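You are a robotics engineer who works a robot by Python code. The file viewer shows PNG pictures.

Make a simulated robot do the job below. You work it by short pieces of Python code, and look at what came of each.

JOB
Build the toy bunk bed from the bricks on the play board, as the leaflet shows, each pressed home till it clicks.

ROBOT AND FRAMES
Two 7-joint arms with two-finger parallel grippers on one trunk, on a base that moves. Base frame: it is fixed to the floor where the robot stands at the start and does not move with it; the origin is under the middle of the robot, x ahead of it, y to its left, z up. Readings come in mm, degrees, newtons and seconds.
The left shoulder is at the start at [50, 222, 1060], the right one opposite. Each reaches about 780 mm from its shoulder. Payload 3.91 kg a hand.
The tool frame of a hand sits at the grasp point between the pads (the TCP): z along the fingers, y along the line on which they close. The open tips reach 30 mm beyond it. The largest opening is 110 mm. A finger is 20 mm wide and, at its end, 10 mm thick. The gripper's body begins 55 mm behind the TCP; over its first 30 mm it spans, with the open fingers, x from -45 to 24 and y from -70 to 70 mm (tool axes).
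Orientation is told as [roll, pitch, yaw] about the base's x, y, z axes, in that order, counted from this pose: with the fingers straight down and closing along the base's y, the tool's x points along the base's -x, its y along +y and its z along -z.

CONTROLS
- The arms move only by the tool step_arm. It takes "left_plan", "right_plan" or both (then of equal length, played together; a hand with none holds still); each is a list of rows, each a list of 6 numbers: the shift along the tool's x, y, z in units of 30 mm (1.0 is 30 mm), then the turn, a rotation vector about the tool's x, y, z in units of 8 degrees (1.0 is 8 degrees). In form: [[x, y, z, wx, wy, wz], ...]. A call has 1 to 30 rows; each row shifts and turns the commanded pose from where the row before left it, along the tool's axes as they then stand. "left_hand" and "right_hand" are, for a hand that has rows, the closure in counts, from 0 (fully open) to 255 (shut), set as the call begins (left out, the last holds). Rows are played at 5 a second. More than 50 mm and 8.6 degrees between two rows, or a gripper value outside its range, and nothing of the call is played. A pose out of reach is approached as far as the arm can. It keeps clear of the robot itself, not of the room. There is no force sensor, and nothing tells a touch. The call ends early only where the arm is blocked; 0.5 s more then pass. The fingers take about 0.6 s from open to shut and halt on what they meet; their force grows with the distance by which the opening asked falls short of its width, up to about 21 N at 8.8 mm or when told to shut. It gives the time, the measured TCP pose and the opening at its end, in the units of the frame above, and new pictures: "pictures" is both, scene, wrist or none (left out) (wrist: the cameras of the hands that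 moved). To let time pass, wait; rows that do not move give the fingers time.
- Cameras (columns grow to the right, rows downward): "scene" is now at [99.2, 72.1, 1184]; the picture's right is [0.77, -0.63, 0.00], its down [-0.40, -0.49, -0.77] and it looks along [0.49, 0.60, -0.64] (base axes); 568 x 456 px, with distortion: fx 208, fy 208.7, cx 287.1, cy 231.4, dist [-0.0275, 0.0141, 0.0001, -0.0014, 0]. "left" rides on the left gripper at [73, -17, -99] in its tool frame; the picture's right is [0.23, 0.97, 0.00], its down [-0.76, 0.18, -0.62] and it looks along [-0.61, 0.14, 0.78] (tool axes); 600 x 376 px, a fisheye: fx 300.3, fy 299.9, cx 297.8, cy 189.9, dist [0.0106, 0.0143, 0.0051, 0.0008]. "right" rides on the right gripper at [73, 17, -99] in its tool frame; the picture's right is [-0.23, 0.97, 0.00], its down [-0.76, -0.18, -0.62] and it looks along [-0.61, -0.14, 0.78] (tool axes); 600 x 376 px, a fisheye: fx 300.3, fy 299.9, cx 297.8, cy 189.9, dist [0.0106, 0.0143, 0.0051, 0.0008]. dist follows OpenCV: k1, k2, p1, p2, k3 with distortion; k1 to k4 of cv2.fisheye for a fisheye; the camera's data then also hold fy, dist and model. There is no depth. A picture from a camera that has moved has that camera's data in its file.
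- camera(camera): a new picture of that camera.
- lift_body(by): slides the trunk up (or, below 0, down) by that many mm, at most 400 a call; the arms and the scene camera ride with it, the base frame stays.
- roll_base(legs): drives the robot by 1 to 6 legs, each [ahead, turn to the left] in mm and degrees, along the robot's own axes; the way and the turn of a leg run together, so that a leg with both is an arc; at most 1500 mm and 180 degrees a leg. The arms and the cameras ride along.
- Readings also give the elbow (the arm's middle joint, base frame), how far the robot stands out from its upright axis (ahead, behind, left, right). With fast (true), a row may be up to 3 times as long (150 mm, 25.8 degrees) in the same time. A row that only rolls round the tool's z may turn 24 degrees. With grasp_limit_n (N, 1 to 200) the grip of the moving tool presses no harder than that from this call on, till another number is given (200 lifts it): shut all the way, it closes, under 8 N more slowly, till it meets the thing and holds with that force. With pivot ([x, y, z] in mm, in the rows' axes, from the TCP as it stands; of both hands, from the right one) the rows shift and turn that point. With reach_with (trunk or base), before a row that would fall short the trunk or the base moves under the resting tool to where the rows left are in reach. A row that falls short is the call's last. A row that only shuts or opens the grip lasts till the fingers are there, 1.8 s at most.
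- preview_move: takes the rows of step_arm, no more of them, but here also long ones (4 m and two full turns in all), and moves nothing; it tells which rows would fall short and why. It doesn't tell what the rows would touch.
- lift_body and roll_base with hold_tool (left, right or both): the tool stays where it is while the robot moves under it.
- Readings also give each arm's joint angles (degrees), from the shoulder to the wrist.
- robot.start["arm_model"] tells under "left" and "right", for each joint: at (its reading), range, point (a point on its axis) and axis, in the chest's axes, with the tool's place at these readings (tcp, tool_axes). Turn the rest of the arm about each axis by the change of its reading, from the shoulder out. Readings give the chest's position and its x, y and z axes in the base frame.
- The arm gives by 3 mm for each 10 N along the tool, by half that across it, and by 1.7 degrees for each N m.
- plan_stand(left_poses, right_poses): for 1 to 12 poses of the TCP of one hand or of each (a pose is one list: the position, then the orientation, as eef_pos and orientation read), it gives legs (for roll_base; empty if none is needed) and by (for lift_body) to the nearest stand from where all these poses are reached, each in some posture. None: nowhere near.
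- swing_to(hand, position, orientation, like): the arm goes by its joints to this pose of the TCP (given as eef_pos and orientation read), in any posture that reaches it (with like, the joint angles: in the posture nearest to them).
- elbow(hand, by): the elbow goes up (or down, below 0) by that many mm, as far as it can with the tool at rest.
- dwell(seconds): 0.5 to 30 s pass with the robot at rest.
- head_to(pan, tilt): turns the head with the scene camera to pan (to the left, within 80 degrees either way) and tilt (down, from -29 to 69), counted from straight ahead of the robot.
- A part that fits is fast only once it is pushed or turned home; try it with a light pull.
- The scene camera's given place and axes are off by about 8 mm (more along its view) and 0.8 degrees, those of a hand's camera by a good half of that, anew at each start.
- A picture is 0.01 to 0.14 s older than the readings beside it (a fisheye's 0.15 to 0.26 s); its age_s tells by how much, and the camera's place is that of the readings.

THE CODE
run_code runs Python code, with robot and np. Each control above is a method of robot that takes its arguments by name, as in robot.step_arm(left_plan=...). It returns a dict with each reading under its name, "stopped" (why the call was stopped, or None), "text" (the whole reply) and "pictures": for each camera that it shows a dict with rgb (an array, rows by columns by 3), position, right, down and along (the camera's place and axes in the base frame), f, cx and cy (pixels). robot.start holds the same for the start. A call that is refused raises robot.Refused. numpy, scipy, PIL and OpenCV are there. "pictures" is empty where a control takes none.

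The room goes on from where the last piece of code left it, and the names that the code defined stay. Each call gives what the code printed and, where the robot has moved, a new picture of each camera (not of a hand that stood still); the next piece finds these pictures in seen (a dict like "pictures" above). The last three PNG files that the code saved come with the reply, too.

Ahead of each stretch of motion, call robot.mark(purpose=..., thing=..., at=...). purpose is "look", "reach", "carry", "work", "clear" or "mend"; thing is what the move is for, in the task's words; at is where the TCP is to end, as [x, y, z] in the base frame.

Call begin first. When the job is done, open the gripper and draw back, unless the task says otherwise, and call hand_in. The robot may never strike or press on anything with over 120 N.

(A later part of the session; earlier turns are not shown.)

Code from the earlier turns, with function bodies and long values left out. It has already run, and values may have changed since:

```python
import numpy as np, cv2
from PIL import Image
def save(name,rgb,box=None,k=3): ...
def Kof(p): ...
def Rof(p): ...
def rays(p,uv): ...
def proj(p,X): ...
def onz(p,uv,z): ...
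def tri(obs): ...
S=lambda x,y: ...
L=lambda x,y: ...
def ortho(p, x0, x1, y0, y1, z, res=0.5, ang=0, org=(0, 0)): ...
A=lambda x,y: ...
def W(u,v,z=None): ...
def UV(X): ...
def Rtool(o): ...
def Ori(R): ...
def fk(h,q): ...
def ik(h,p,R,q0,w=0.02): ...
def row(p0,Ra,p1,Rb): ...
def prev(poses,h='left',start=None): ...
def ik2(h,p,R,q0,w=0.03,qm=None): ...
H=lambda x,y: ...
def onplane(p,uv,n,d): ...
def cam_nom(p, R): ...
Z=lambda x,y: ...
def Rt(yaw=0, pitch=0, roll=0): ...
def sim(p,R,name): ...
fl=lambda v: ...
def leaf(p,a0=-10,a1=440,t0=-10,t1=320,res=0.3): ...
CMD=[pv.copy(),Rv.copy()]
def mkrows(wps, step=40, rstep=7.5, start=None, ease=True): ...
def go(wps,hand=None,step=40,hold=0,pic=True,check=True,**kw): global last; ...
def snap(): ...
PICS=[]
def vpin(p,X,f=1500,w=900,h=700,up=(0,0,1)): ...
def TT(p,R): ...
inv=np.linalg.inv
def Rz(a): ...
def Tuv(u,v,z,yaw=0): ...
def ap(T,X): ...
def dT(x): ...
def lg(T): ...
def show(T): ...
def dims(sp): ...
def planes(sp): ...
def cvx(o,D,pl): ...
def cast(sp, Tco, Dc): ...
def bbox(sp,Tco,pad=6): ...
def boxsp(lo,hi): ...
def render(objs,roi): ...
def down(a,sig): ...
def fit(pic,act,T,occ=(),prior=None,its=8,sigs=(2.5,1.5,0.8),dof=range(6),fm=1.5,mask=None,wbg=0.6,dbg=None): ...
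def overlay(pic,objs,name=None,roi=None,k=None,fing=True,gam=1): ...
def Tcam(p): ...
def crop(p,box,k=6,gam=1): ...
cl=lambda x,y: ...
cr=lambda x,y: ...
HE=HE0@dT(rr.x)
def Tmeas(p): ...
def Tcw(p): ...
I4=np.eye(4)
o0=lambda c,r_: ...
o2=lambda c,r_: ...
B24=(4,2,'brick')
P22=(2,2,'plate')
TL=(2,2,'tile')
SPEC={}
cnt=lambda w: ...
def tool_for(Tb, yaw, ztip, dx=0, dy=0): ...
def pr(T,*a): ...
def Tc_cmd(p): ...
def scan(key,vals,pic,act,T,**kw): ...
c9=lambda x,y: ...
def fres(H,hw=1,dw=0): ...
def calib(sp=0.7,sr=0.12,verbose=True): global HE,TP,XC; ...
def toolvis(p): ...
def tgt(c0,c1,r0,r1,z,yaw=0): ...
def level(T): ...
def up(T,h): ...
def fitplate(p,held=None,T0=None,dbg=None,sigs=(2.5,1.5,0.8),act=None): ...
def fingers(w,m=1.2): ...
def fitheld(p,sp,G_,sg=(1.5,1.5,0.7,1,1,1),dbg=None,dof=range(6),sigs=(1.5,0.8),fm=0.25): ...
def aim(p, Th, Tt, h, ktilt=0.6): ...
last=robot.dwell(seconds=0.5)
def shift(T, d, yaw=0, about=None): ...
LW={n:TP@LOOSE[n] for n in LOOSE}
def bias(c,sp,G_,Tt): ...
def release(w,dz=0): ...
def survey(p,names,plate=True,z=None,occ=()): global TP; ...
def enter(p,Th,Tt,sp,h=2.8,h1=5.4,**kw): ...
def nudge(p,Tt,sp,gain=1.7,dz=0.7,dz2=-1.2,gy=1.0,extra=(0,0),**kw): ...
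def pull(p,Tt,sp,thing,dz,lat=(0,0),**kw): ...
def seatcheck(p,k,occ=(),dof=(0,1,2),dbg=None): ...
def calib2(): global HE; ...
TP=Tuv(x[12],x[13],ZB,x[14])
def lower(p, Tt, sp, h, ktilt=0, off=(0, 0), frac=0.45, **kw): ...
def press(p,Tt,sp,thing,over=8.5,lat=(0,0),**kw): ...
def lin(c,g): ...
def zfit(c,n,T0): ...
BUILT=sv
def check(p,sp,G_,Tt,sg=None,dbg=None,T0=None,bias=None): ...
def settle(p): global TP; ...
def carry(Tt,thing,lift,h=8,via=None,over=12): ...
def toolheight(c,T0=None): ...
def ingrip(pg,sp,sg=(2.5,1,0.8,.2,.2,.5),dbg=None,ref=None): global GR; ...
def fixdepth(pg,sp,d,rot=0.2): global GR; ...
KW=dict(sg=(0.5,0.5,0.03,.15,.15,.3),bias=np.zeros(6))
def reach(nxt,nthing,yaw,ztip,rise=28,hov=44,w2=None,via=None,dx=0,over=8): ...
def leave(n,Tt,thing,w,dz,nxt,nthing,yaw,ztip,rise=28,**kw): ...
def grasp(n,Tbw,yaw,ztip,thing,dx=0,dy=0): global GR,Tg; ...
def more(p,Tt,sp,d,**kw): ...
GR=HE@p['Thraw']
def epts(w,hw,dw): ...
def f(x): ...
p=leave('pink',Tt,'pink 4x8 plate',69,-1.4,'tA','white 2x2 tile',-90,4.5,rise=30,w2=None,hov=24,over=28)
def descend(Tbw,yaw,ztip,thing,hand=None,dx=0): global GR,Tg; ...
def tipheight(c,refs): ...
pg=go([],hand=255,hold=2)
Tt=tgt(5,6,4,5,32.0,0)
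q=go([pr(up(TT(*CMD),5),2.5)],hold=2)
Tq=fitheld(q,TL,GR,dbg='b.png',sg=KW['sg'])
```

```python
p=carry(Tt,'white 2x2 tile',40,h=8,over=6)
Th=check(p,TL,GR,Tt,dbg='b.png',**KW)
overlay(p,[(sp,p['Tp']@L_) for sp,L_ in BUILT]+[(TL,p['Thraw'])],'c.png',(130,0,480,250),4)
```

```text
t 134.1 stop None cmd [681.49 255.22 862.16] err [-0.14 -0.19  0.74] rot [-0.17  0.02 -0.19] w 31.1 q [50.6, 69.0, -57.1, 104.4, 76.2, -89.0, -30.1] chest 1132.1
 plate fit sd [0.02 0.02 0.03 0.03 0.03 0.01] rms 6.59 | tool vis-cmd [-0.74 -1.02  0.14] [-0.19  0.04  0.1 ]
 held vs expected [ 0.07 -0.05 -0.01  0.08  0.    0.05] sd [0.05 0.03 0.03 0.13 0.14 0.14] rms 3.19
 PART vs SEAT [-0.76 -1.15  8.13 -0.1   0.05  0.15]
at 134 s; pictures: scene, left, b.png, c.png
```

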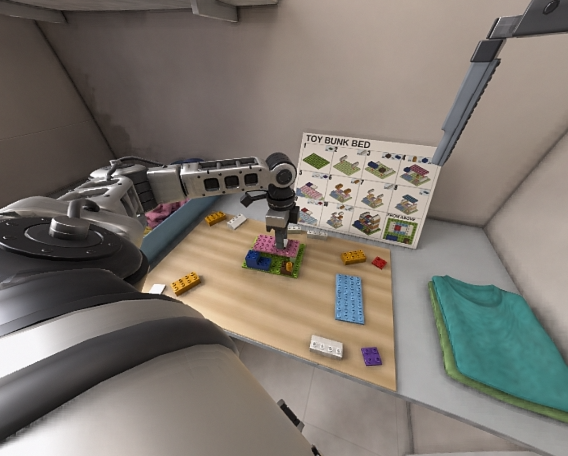

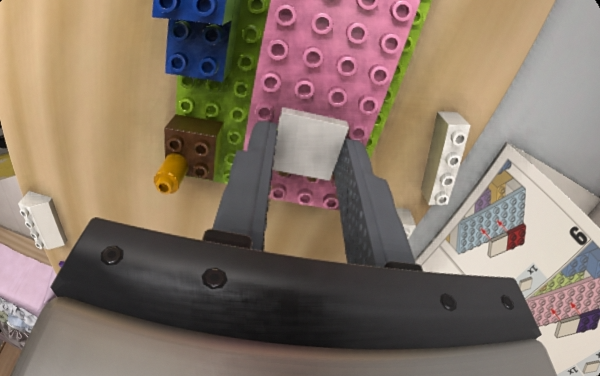

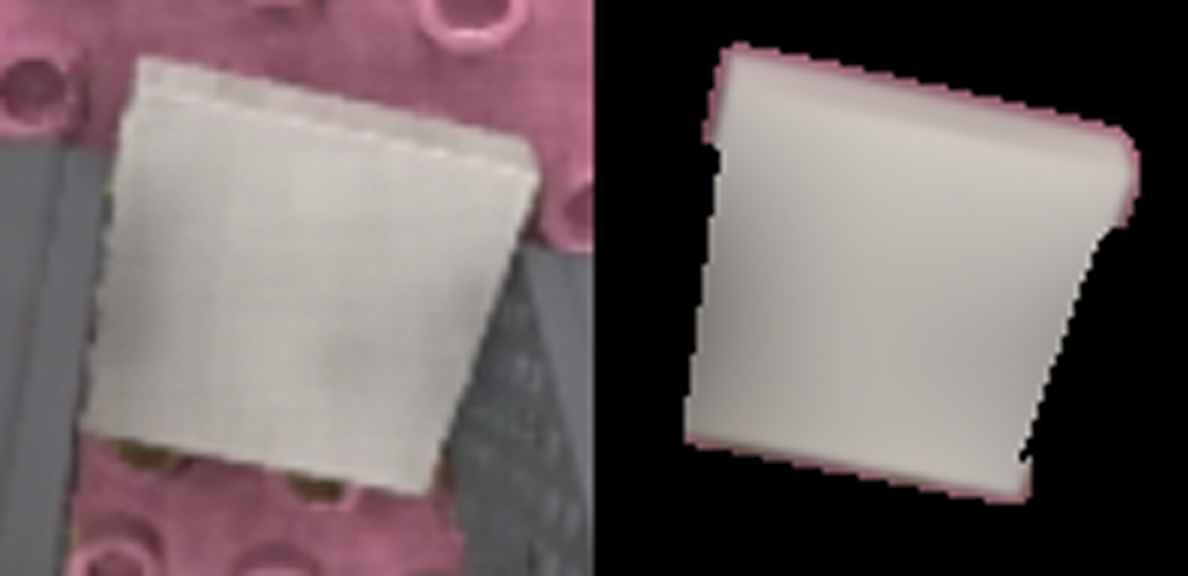

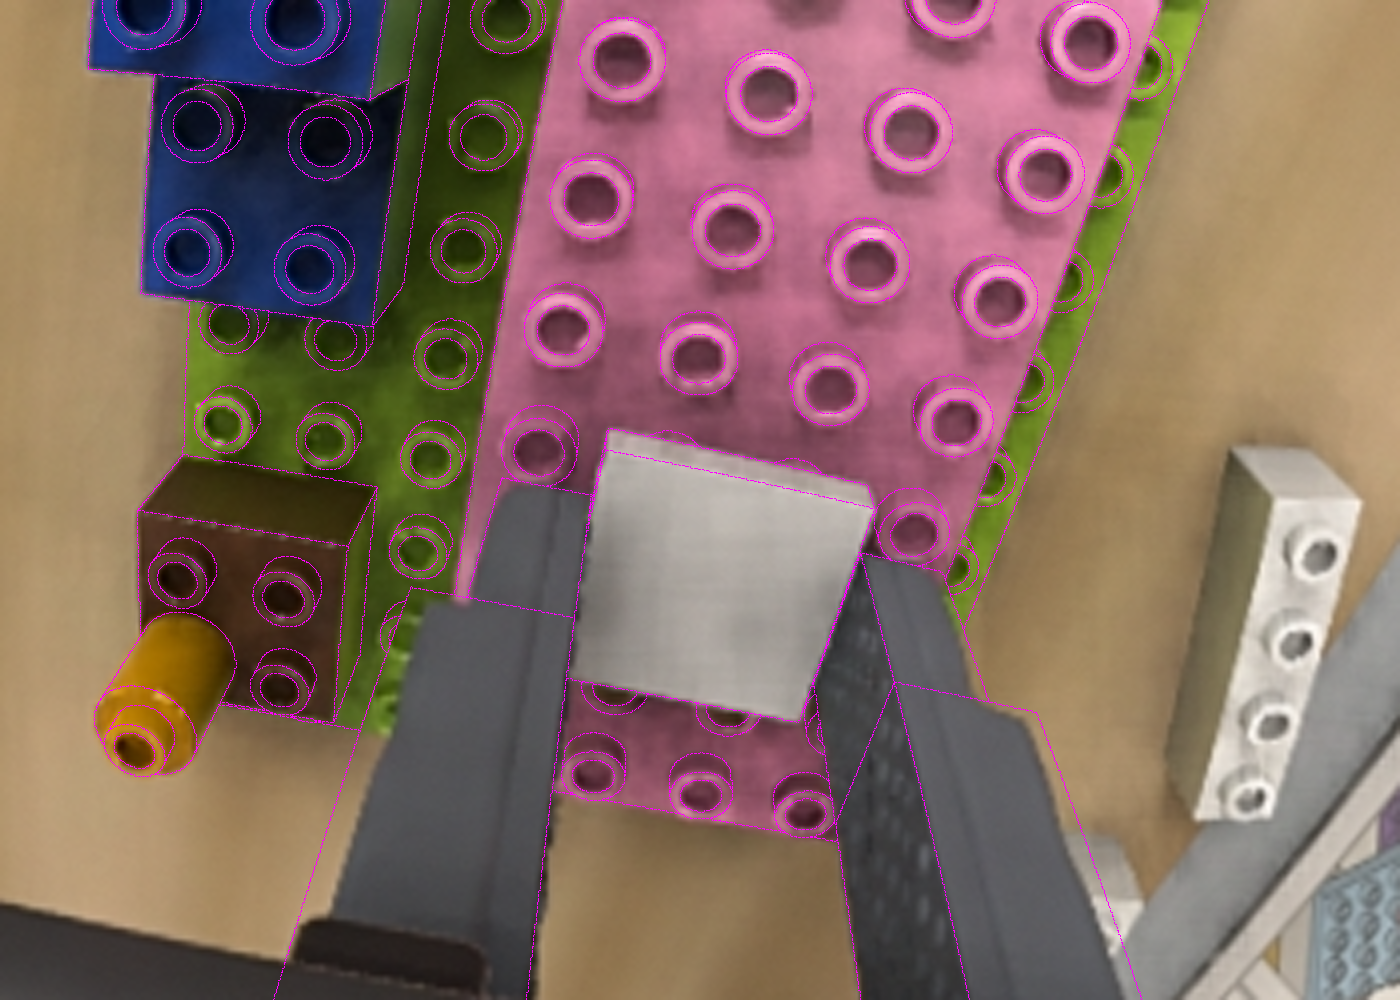

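```python
p=lower(p,Tt,TL,2.9,frac=0.4,**KW)
```

```text
t 135.8 stop None cmd [682.19 256.41 856.94] err [ 0.22 -0.12  1.76] rot [-0.17  0.02 -0.04] w 31.1 q [50.2, 68.9, -57.2, 104.0, 76.0, -88.5, -30.4] chest 1132.1
 plate fit sd [0.01 0.02 0.03 0.03 0.03 0.01] rms 6.07 | tool vis-cmd [-0.73 -1.17  1.84] [-0.19  0.02  0.28]
 held vs expected [ 0.13 -0.06 -0.01  0.1   0.01 -0.05] sd [0.05 0.03 0.03 0.12 0.14 0.13] rms 2.95
 PART vs SEAT [ 0.08 -0.15  4.61 -0.08  0.04  0.08]
at 136 s; pictures: scene, left
```

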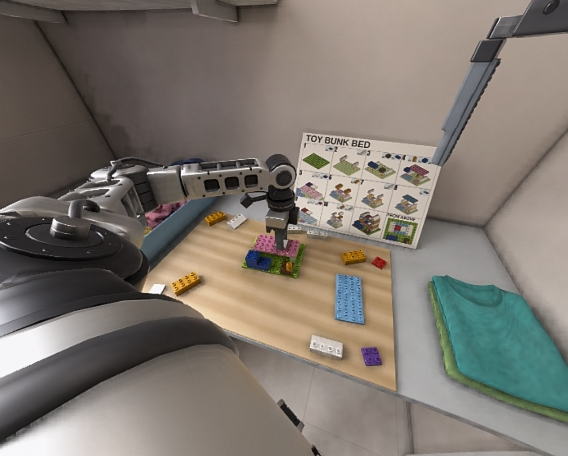

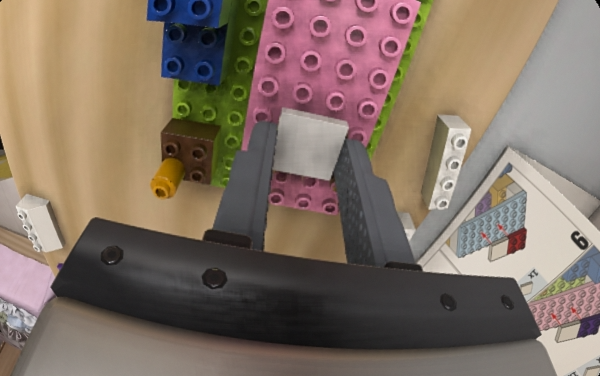

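```python
def step(p,Tt,sp,d,rate=1.0,yaw=0,**kw):
    c=(Tc_cmd(p)@p['Tp']@Tt)[:3,3]
    q=go([pr(shift(TT(*CMD),d,yaw,about=c),rate)],hold=3);check(q,sp,GR,Tt,T0=p['Tp'],**kw);return q
p=step(p,Tt,TL,[0,0,-1.8],**KW)
```

```text
t 136.9 stop None cmd [682.19 256.41 855.14] err [ 2.19 -0.86  3.26] rot [-0.17  0.02 -0.04] w 31.1 q [50.2, 68.8, -57.2, 103.7, 75.9, -88.4, -30.6] chest 1132.1
 plate fit sd [0.01 0.02 0.03 0.03 0.03 0.01] rms 6.45 | tool vis-cmd [ 0.15 -0.81  2.83] [-0.22  0.    0.3 ]
 held vs expected [ 0.08 -0.05 -0.01  0.1  -0.01 -0.07] sd [0.06 0.03 0.03 0.12 0.14 0.14] rms 3.14
 PART vs SEAT [ 0.95  0.15  3.8  -0.12  0.01  0.07]
at 137 s; pictures: scene
```

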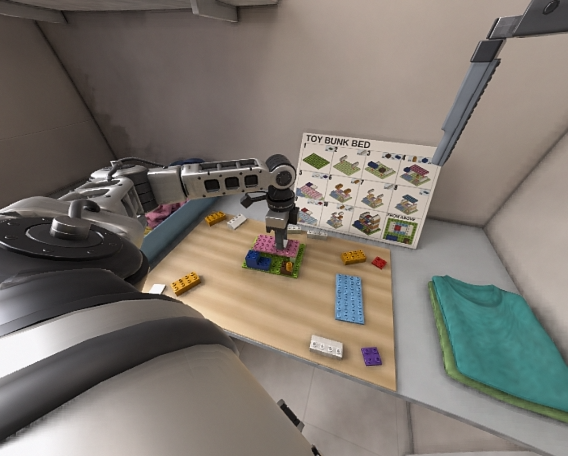

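```python
p=step(p,Tt,TL,[-1.3,-0.25,0.5],0.75,**KW)
```

```text
t 138.0 stop None cmd [680.91 256.09 855.64] err [1.55 0.06 2.26] rot [-0.17  0.02 -0.04] w 31.1 q [50.0, 68.9, -57.3, 104.1, 75.8, -88.3, -30.3] chest 1132.1
 plate fit sd [0.01 0.02 0.03 0.03 0.03 0.01] rms 6.1 | tool vis-cmd [ 0.55 -1.18  1.62] [-0.19  0.05  0.24]
 held vs expected [ 0.13 -0.05 -0.01  0.08 -0.   -0.  ] sd [0.05 0.03 0.03 0.12 0.14 0.13] rms 3.01
 PART vs SEAT [ 0.04 -0.47  3.09 -0.11  0.06  0.08]
at 138 s; pictures: scene
```

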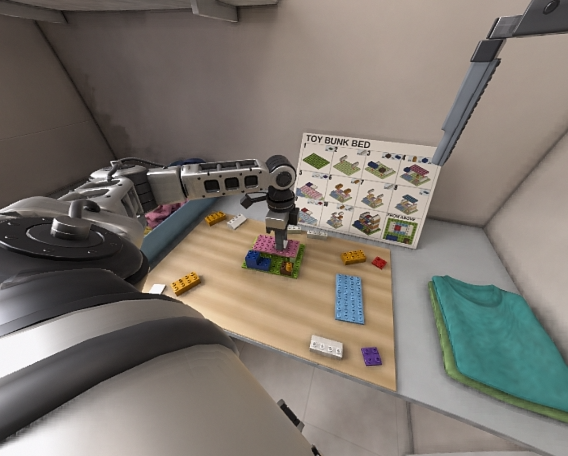

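```python
KW['bias']=np.array([0.35,0,0,0,0,0])
p=press(p,Tt,TL,'white 2x2 tile',8.3,lat=(0.5,0),**KW)
Tq=fitheld(p,TL,GR,dbg='b.png',sg=KW['sg'])
if p['e'][2]<0.2:
    p,Th=pull(p,Tt,TL,'white 2x2 tile',p['defl']+1.7,**KW)
```

```text
t 139.7 stop None cmd [681.41 256.12 844.25] err [ 1.42 -0.81  9.55] rot [-0.26 -0.08 -0.04] w 31.1 q [49.5, 68.7, -57.4, 103.6, 75.5, -87.7, -30.5] chest 1133.1
 plate fit sd [0.01 0.02 0.02 0.03 0.02 0.01] rms 5.94 | tool vis-cmd [-0.01 -1.18  9.58] [-0.27 -0.11  0.25]
 held vs expected [ 0.23 -0.12 -0.01  0.11  0.02  0.02] sd [0.06 0.03 0.03 0.11 0.14 0.13] rms 2.95
 PART vs SEAT [ 0.18 -0.22 -0.35 -0.17 -0.07  0.11]
 force about 27 N
 held vs expected [ 0.23 -0.12 -0.01  0.11  0.02  0.02] sd [0.06 0.03 0.03 0.11 0.14 0.13] rms 2.95
t 141.0 stop None cmd [681.41 256.12 853.9 ] err [ 2.89 -0.3   0.4 ] rot [-0.17  0.02 -0.04] w 31.1 q [49.7, 68.8, -57.2, 103.7, 75.6, -87.9, -30.5] chest 1132.0
 plate fit sd [0.01 0.02 0.02 0.03 0.02 0.01] rms 6.26 | tool vis-cmd [-0.02 -1.21 -0.05] [-0.22 -0.1   0.25]
 held vs expected [ 0.26 -0.12 -0.01  0.08  0.03  0.04] sd [0.06 0.03 0.03 0.11 0.14 0.13] rms 3.09
 PART vs SEAT [ 0.2  -0.21 -0.32 -0.15 -0.06  0.13]
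 plate lifted [ 0.05  1.54  0.15  0.23  0.09 -0.25]
at 141 s; pictures: scene, b.png
```

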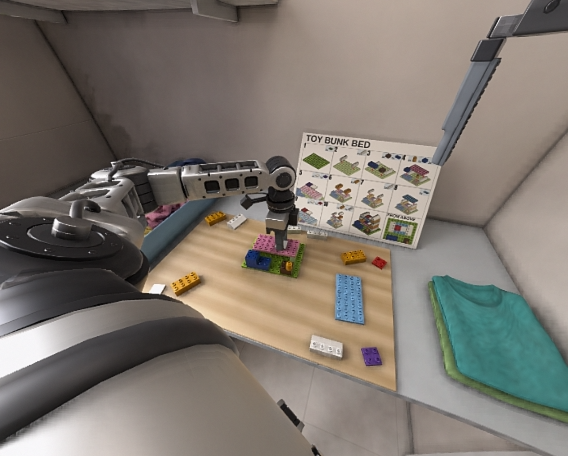

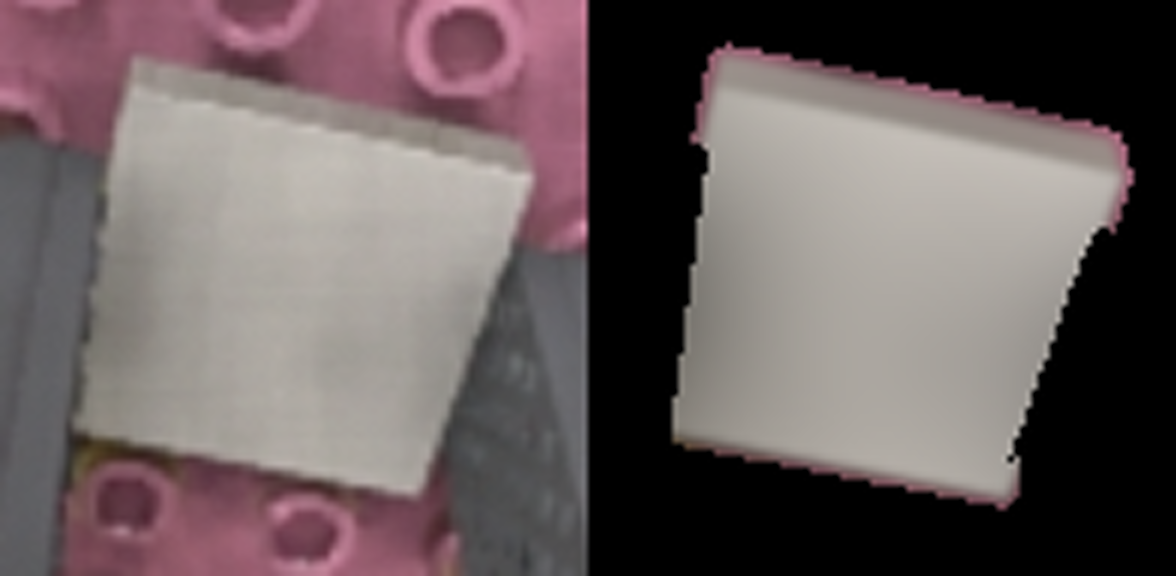

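```python
def lifted(q,q0,n):
    o=[]
    for c in (q0,q):
        T0=inv(Tc_cmd(c))@LW[n] if not o else c['Tp']@o[0]
        T,i=fit(c,[(SPEC[n],I4)],T0,dof=(0,1,2,5),sigs=(2.5,1.5,0.8),prior=(T0,[4,4,2,1,1,4]));o.append(inv(c['Tp'])@T)
    print(' build rose against',n,'by',round(o[0][2,3]-o[1][2,3],2),i['sd'][2].round(2))
lifted(p,PICS[-2],'wB1')
```

```text
build rose against wB1 by 2.04 0.71
at 141 s; pictures: none, as the robot has not moved
```

```python
settle(p)
p=leave('tA',Tt,'white 2x2 tile',42,-1.5,'purple','purple 2x2 plate',-90,4.6,rise=28,hov=26,over=26)
res=survey(p,['purple','sF','lb'],plate=False)
```

```text
t 141.5 stop None cmd [681.41 256.12 852.4 ] err [ 2.09 -0.58  1.5 ] rot [-0.26 -0.08 -0.04] w 31.1 q [49.6, 68.7, -57.3, 103.7, 75.5, -87.8, -30.5] chest 1132.1
t 142.0 stop None cmd [681.41 256.12 852.4 ] err [ 2.04 -0.67  1.6 ] rot [-0.26 -0.08 -0.04] w 42.3 q [49.6, 68.7, -57.3, 103.7, 75.5, -87.8, -30.5] chest 1132.1
t 145.5 stop None cmd [465.95  -2.78 842.86] err [0.76 0.67 2.34] rot [ 0.09  0.03 -0.42] w 42.3 q [62.3, 23.1, -81.7, 116.0, 65.8, -98.1, 43.8] chest 1131.6
  purple [464.66  -3.53 784.86  20.07] [0.06 0.15 0.3  0.14] 4.39 was [465.95  -2.78  19.32]
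  sF [455.04  87.65 790.26   1.03] [0.11 0.02 0.32 0.14] 5.19 was [457.36  88.84   0.58]
  lb [587.57  51.5  784.84   5.89] [0.05 0.02 0.06 0.02] 8.11 was [587.75  51.69   5.73]
 board z 785.68 -> purple [464.4   -3.18 785.68  -0.    -0.    20.09]
at 146 s; pictures: scene, left, a.png
```

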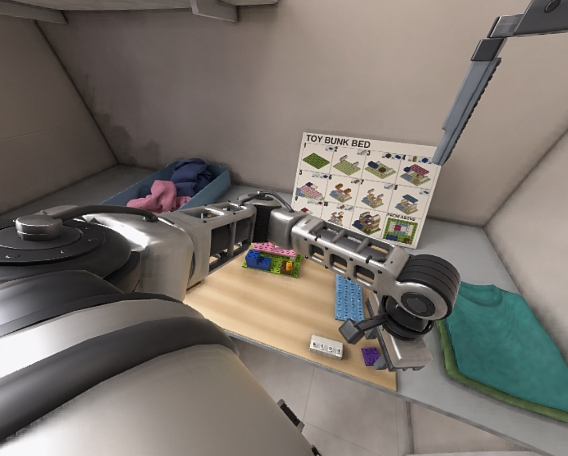

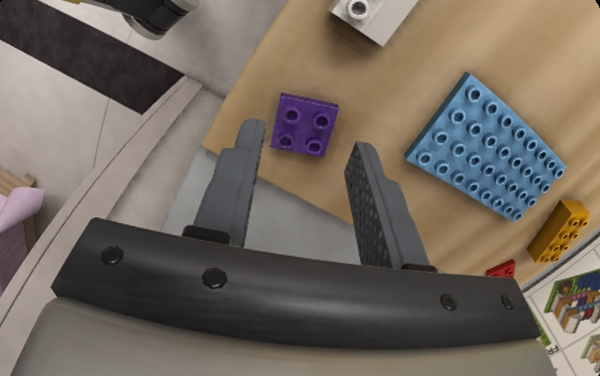

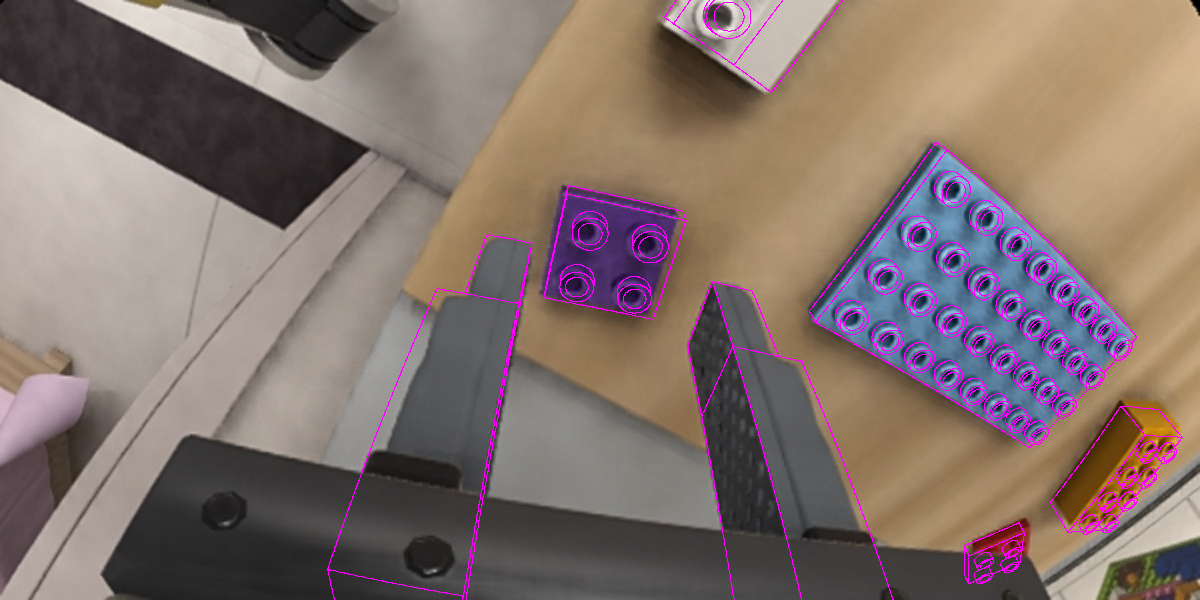

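```python
res=survey(p,['purple','lb'],plate=False)
pd_=descend(res['purple'],-90,5.0,'purple 2x2 plate')
hs=tipheight(pd_,['lb'])
Tq=fitheld(pd_,P22,GR,sg=(2,2,2,.2,.2,2))
```

```text
purple [464.66  -3.53 784.86  20.07] [0.06 0.15 0.3  0.14] 4.39 was [464.4   -3.18  20.09]
  lb [587.57  51.5  784.84   5.89] [0.05 0.02 0.06 0.02] 8.11 was [586.85  51.52   5.89]
 board z 784.84 -> purple [464.67  -3.54 784.84  -0.     0.    20.07]
t 147.2 stop None cmd [464.67  -3.54 819.84] err [-0.33  1.14  1.26] rot [ 0.22 -0.03 -0.17] w 42.3 q [60.0, 23.0, -83.8, 114.2, 62.4, -95.8, 43.7] chest 1131.6
 tips over board by lb 4.27 0.07
 held vs expected [ 0.02 -0.61  0.38 -0.21 -0.03 -0.08] sd [0.06 0.14 0.23 0.17 0.17 0.13] rms 3.68
at 147 s; pictures: scene, left
```

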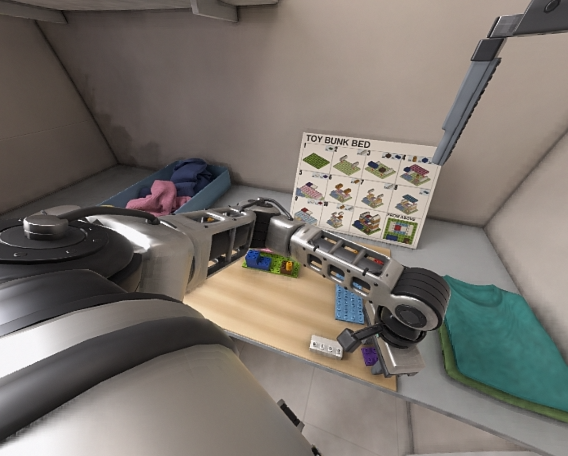

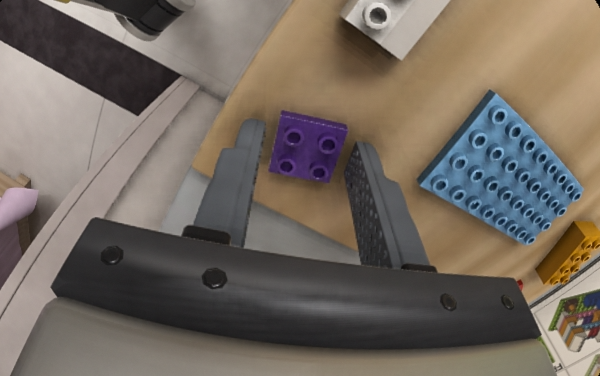

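```python
go([pr(up(TT(*CMD),0.4),1)],hold=1,pic=False)
pg=go([],hand=255,hold=2)
ingrip(pg,P22,sg=(2,1,1.5,.3,.3,.5),dbg='a.png',ref=['lb'])
```

```text
t 147.7 stop None cmd [464.67  -3.54 820.24] err [-0.55  1.36  2.46] rot [ 0.22 -0.03 -0.17] w 42.3 q [60.1, 23.0, -83.7, 114.3, 62.5, -95.9, 43.7] chest 1131.6
t 148.5 stop None cmd [464.67  -3.54 820.24] err [-0.46  1.32  2.76] rot [ 0.22 -0.03 -0.17] w 31.1 q [60.1, 23.0, -83.7, 114.3, 62.6, -95.9, 43.7] chest 1131.6
 held vs expected [ 0.36 -0.97 -1.34 -0.33  0.16  0.11] sd [0.07 0.16 0.27 0.23 0.25 0.15] rms 3.68
 in tool [-0.97  0.36 36.34]
 TCP over board by lb 35.56 0.07
at 149 s; pictures: scene, left, a.png
```

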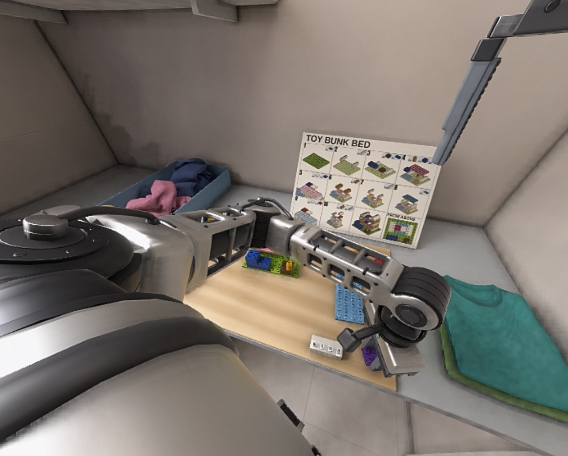

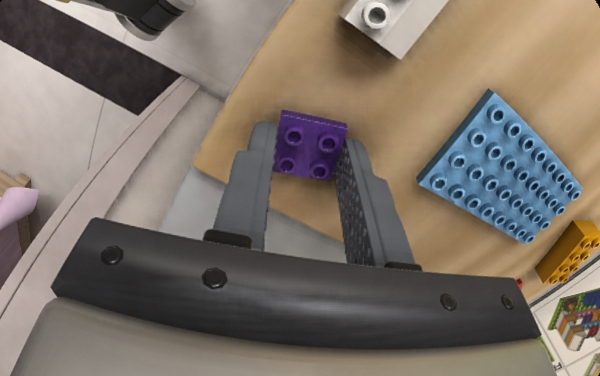

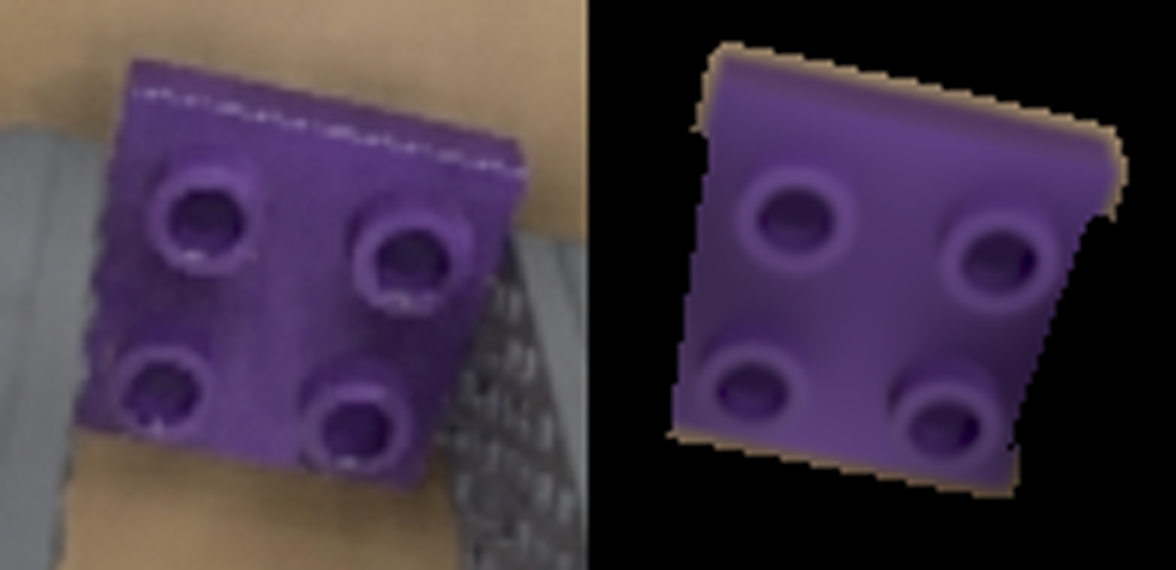

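```python
fixdepth(pg,P22,35.56)
Tt=tgt(3,4,4,5,32.0,0)
p=carry(Tt,'purple 2x2 plate',57,h=10,over=16)
Th=check(p,P22,GR,Tt,dbg='b.png',**KW)
overlay(p,[(sp,p['Tp']@L_) for sp,L_ in BUILT]+[(P22,p['Thraw'])],'c.png',(130,0,480,250),4)
```

```text
held vs expected [-0.04  0.   -0.   -0.03  0.11 -0.05] sd [0.04 0.04 0.02 0.17 0.18 0.14] rms 3.68
 in tool [-0.54  0.2  35.56]
t 152.8 stop None cmd [679.26 289.47 864.43] err [ 2.7  -0.81  1.27] rot [ 0.05 -0.23 -0.18] w 31.1 q [63.3, 76.7, -73.5, 105.8, 81.0, -82.5, -33.3] chest 1130.8
 plate fit sd [0.02 0.02 0.03 0.02 0.03 0.01] rms 6.77 | tool vis-cmd [-1.18  0.11  0.65] [ 0.06 -0.13 -0.32]
 held vs expected [-0.17 -0.19 -0.01 -0.06  0.06  0.08] sd [0.04 0.04 0.03 0.13 0.14 0.14] rms 3.18
 PART vs SEAT [-1.26  0.36 10.65 -0.01 -0.07 -0.24]
at 153 s; pictures: scene, left, b.png, c.png
```

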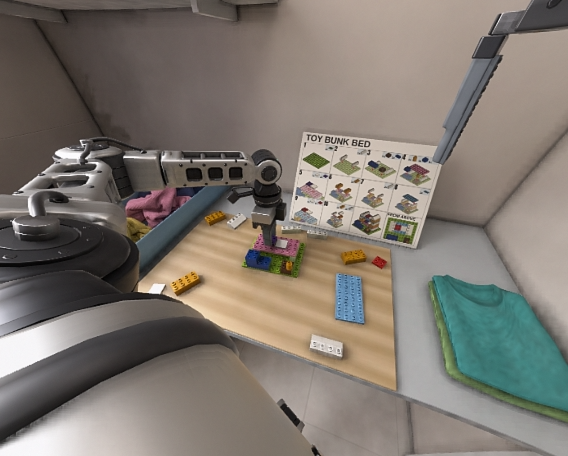

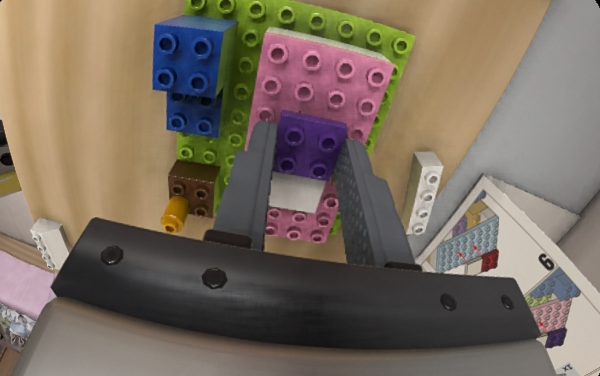

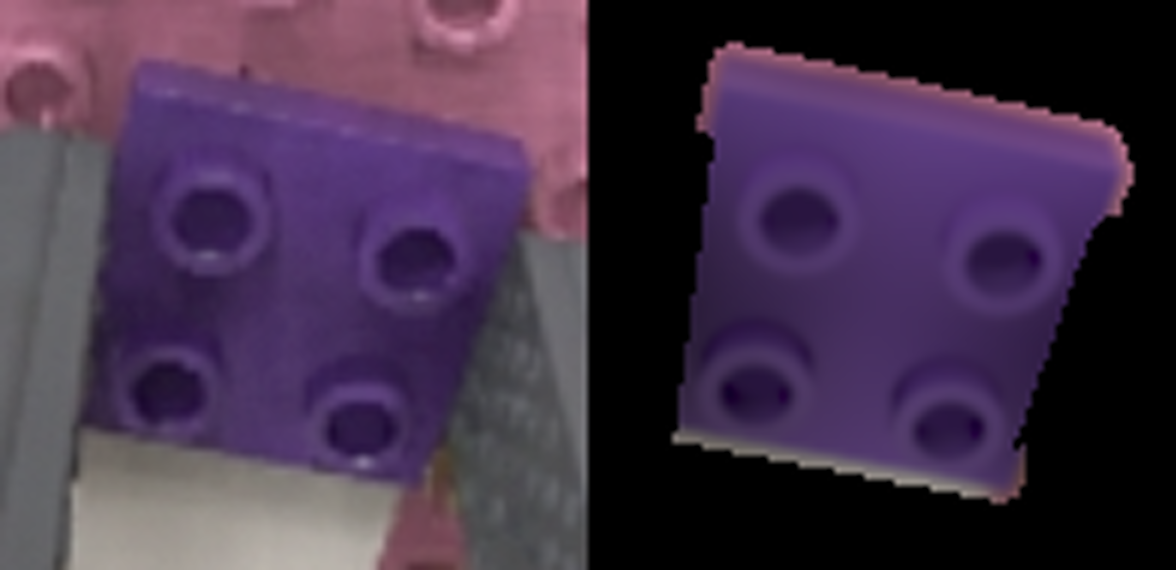

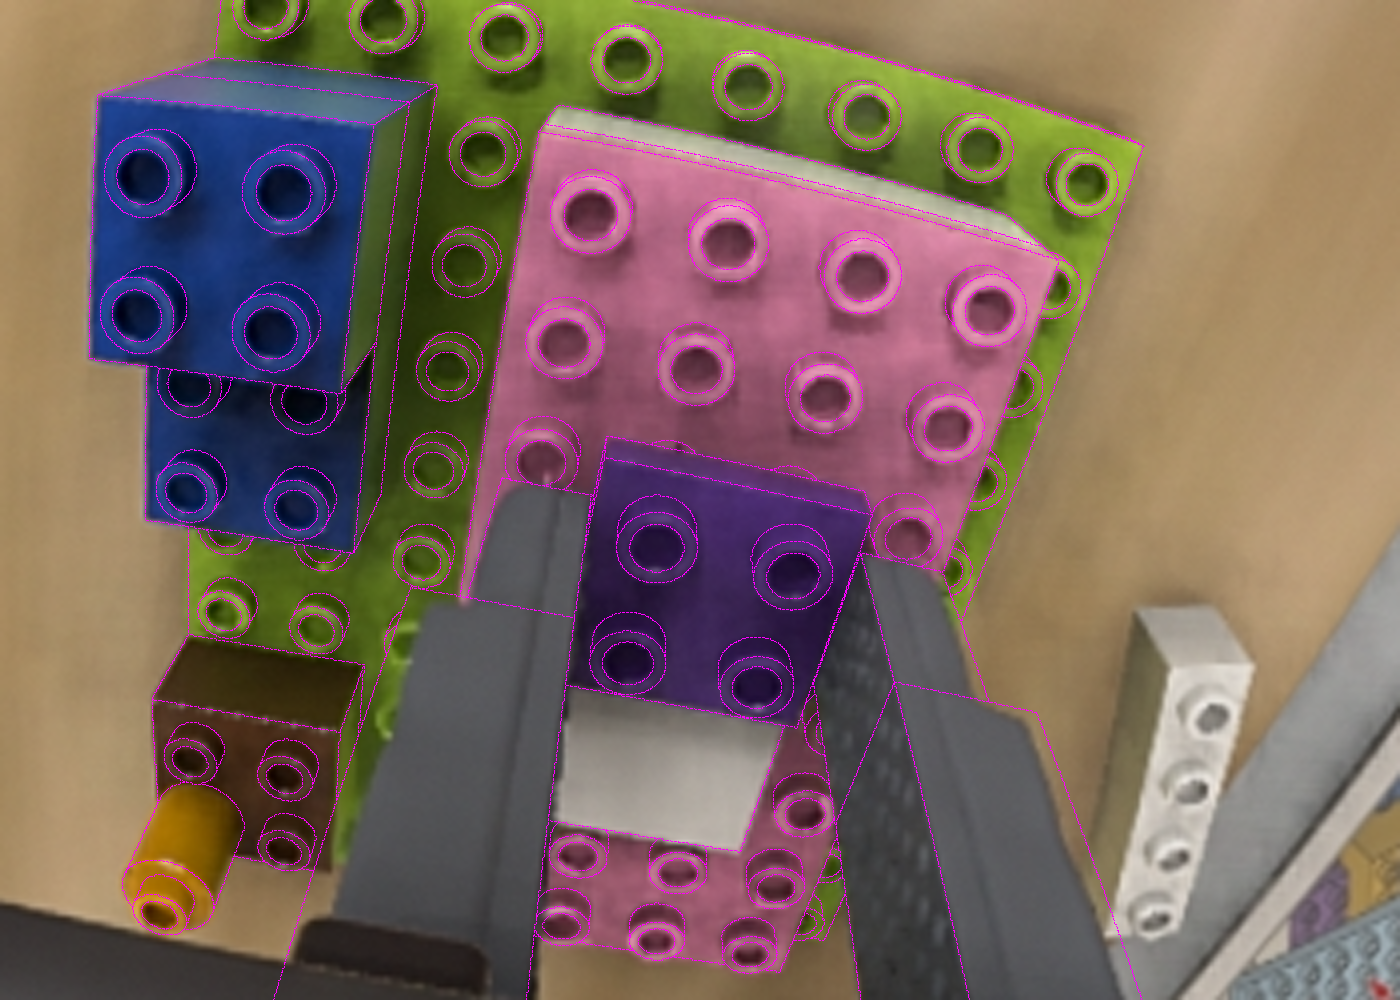

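```python
p=lower(p,Tt,P22,2.4,frac=0.35,off=(0,0.2),**KW)
```

```text
t 154.7 stop None cmd [680.53 289.38 856.18] err [ 1.53 -1.43  2.22] rot [-0.05 -0.24 -0.51] w 31.1 q [62.5, 76.4, -73.8, 105.0, 80.6, -81.5, -33.5] chest 1130.8
 plate fit sd [0.02 0.02 0.03 0.02 0.03 0.01] rms 7.24 | tool vis-cmd [-0.95  0.3   1.91] [-0.01 -0.11 -0.54]
 held vs expected [-0.15 -0.16 -0.   -0.1   0.07  0.12] sd [0.04 0.04 0.03 0.13 0.14 0.13] rms 3.52
 PART vs SEAT [ 0.24  0.36  3.66 -0.12 -0.05 -0.18]
at 155 s; pictures: scene, left
```

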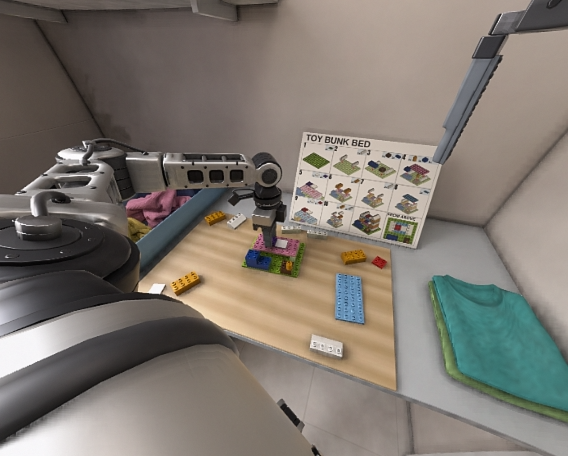

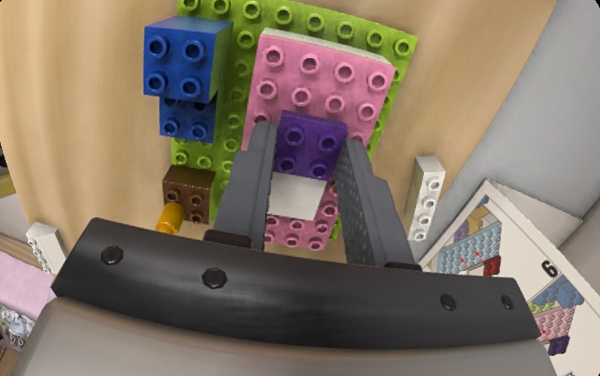

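```python
p=step(p,Tt,P22,[-0.35,-0.75,-0.5],0.6,**KW)
```

```text
t 155.8 stop None cmd [680.21 288.61 855.68] err [ 1.35 -0.53  0.72] rot [-0.05 -0.24 -0.51] w 31.1 q [62.5, 76.2, -73.8, 105.2, 80.3, -81.5, -33.2] chest 1130.8
 plate fit sd [0.02 0.02 0.03 0.02 0.03 0.01] rms 6.42 | tool vis-cmd [-0.82  0.54  1.84] [ 0.13 -0.18 -0.37]
 held vs expected [-0.14 -0.17 -0.   -0.11  0.07  0.24] sd [0.04 0.04 0.03 0.13 0.14 0.13] rms 3.06
 PART vs SEAT [ 0.09 -0.08  3.09  0.01 -0.12  0.1 ]
at 156 s; pictures: scene
```

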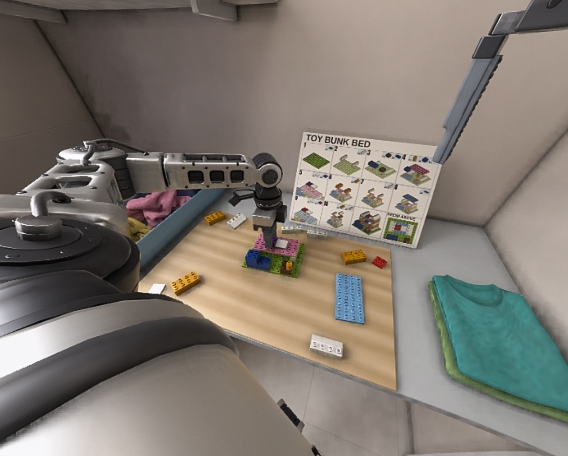

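```python
p=press(p,Tt,P22,'purple 2x2 plate',8.3,**KW);pp=p
if p['e'][2]<0.2:
    p,Th=pull(p,Tt,P22,'purple 2x2 plate',p['defl']+1.7,**KW);lifted(p,pp,'wB1')
```

```text
t 157.5 stop None cmd [680.21 288.61 844.28] err [ 1.94 -0.93  9.82] rot [-0.15 -0.24 -0.51] w 31.1 q [61.9, 76.0, -73.9, 104.6, 80.4, -80.7, -33.6] chest 1131.2
 plate fit sd [0.02 0.02 0.03 0.02 0.03 0.01] rms 6.57 | tool vis-cmd [-0.71  0.69  9.69] [-0.17 -0.14 -0.38]
 held vs expected [-0.04 -0.32  0.01 -0.23  0.07  0.38] sd [0.04 0.04 0.03 0.13 0.14 0.13] rms 3.2
 PART vs SEAT [ 0.27 -0.27 -0.45 -0.4  -0.06  0.24]
 force about 26 N
t 158.8 stop None cmd [680.21 288.61 853.83] err [2.77 0.33 1.17] rot [ 0.15 -0.23 -0.51] w 31.1 q [62.0, 76.2, -73.7, 104.9, 80.2, -81.2, -33.4] chest 1130.8
 plate fit sd [0.02 0.02 0.03 0.02 0.03 0.01] rms 6.31 | tool vis-cmd [-0.84  0.69  0.28] [-0.12 -0.35 -0.32]
 held vs expected [ 0.   -0.33  0.01 -0.22  0.07  0.29] sd [0.04 0.04 0.03 0.14 0.14 0.13] rms 3.11
 PART vs SEAT [ 0.31 -0.24 -0.31 -0.35 -0.26  0.21]
 plate lifted [ 0.5  -0.66 -0.22  0.13  0.34  0.32]
 build rose against wB1 by 0.93 1.0
at 159 s; pictures: scene
```

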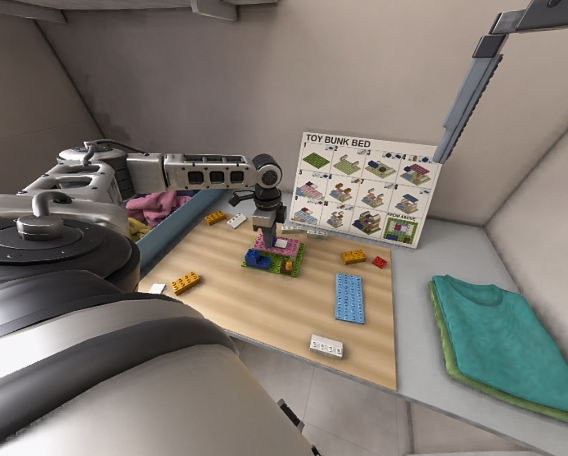

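```python
settle(p)
p=leave('purple',Tt,'purple 2x2 plate',44,-1.3,'oF','orange 2x4 brick',0,12,rise=28,hov=42,over=22)
res=survey(p,['oF','tB'],plate=False)
```

```text
t 159.3 stop None cmd [680.21 288.61 852.53] err [2.77 0.78 2.27] rot [-0.05 -0.24 -0.51] w 31.1 q [61.9, 76.2, -73.7, 104.9, 80.1, -80.9, -33.5] chest 1130.8
t 159.9 stop None cmd [680.21 288.61 852.53] err [1.79 0.59 2.37] rot [-0.17  0.16  0.09] w 43.8 q [61.8, 76.2, -73.6, 104.7, 80.6, -81.0, -33.3] chest 1130.8
t 163.2 stop None cmd [501.92 458.05 858.86] err [0.76 1.17 0.64] rot [-0.14 -0.03 -0.24] w 43.8 q [60.0, 125.0, -94.2, 131.1, 83.6, -56.9, 0.5] chest 1132.4
  oF [501.77 458.54 785.17 -32.12] [0.06 0.03 0.14 0.05] 7.17 was [501.92 458.05 -32.06]
  tB [465.94 521.35 785.86  13.12] [0.03 0.02 0.1  0.05] 1.58 was [469.54 521.76  13.22]
 board z 785.52 -> oF [501.64 458.57 785.52  -0.     0.   -32.12]
at 163 s; pictures: scene, left, a.png
```

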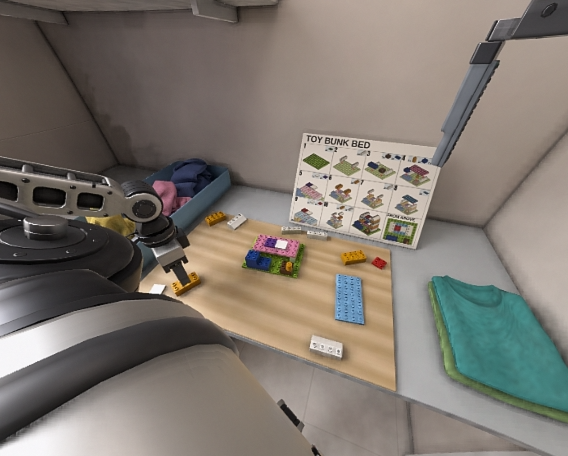

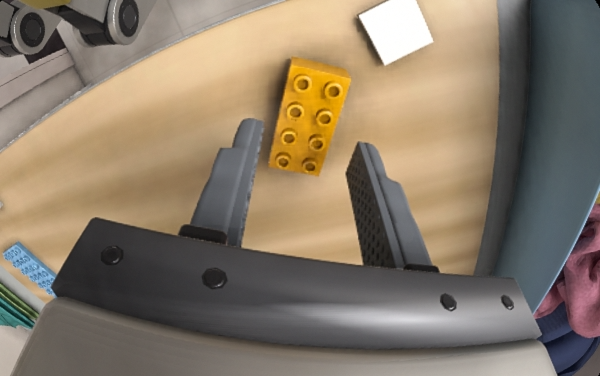

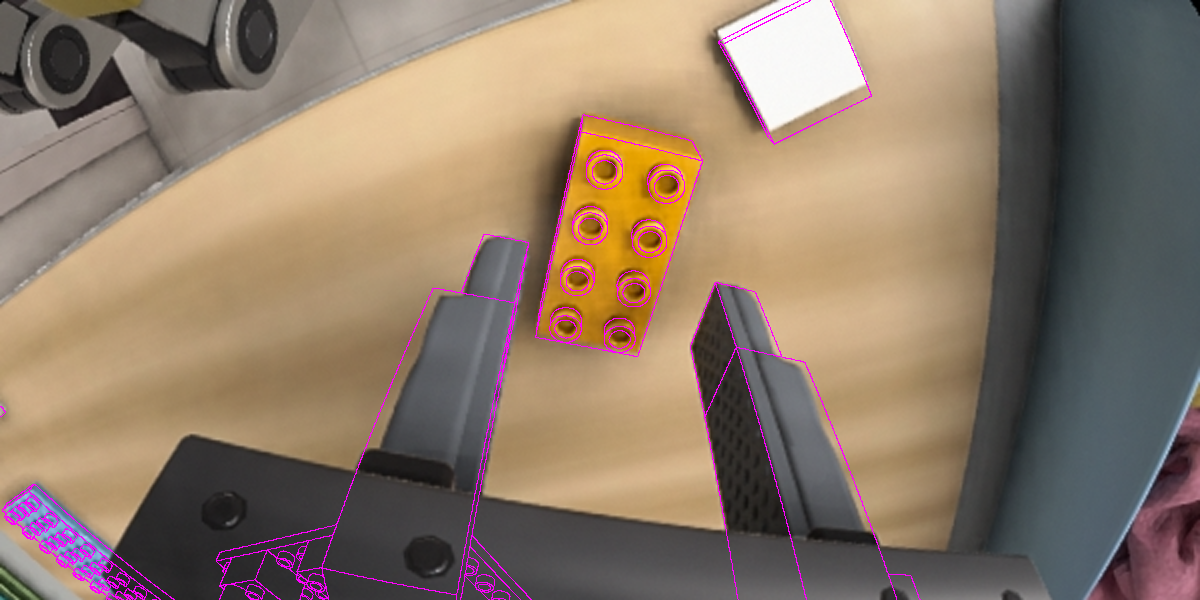

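```python
pg=grasp('oF',res['oF'],0,12.5,'orange 2x4 brick')
ingrip(pg,B24,dbg='a.png',ref=['tB'])
assert 28<last['left_width']<34
Tt=tgt(1,2,3,6,32.0,0)
p=carry(Tt,'orange 2x4 brick',56,h=10,over=15)
KB=dict(sg=(1,1,0.8,.2,.2,.5),bias=np.array([0.45,0.05,-0.5,0,0,0]))
Th=check(p,B24,GR,Tt,dbg='b.png',**KB)
overlay(p,[(sp,p['Tp']@L_) for sp,L_ in BUILT]+[(B24,p['Thraw'])],'c.png',(60,0,440,250),4)
```

```text
t 164.3 stop None cmd [501.64 458.57 828.02] err [2.11 1.46 2.08] rot [-0.14 -0.03 -0.18] w 43.8 q [59.0, 121.5, -98.6, 128.9, 79.5, -52.5, 2.9] chest 1129.7
t 165.1 stop None cmd [501.64 458.57 828.02] err [2.06 1.37 2.08] rot [-0.14 -0.03 -0.18] w 30.4 q [59.0, 121.5, -98.6, 128.9, 79.5, -52.5, 2.9] chest 1129.7
 held vs expected [-0.01 -0.01 -0.67 -0.36  0.01 -0.31] sd [0.11 0.07 0.14 0.15 0.13 0.06] rms 8.24
 in tool [ 0.01 -0.01 43.17]
 TCP over board by tB 43.0 0.08
t 168.6 stop None cmd [678.33 320.32 872.03] err [2.86 0.99 2.57] rot [0.14 0.02 0.13] w 30.4 q [60.3, 81.4, -69.6, 105.3, 83.2, -82.7, 52.6] chest 1130.0
 plate fit sd [0.03 0.02 0.04 0.04 0.04 0.02] rms 6.04 | tool vis-cmd [-0.08  0.56  1.89] [0.   0.17 0.06]
 held vs expected [ 0.09  0.03 -0.26 -0.13  0.13  0.16] sd [0.11 0.07 0.14 0.15 0.12 0.07] rms 6.77
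 PART vs SEAT [-0.53  0.54 12.13 -0.12  0.29  0.21]
at 169 s; pictures: scene, left, a.png, b.png, c.png
```

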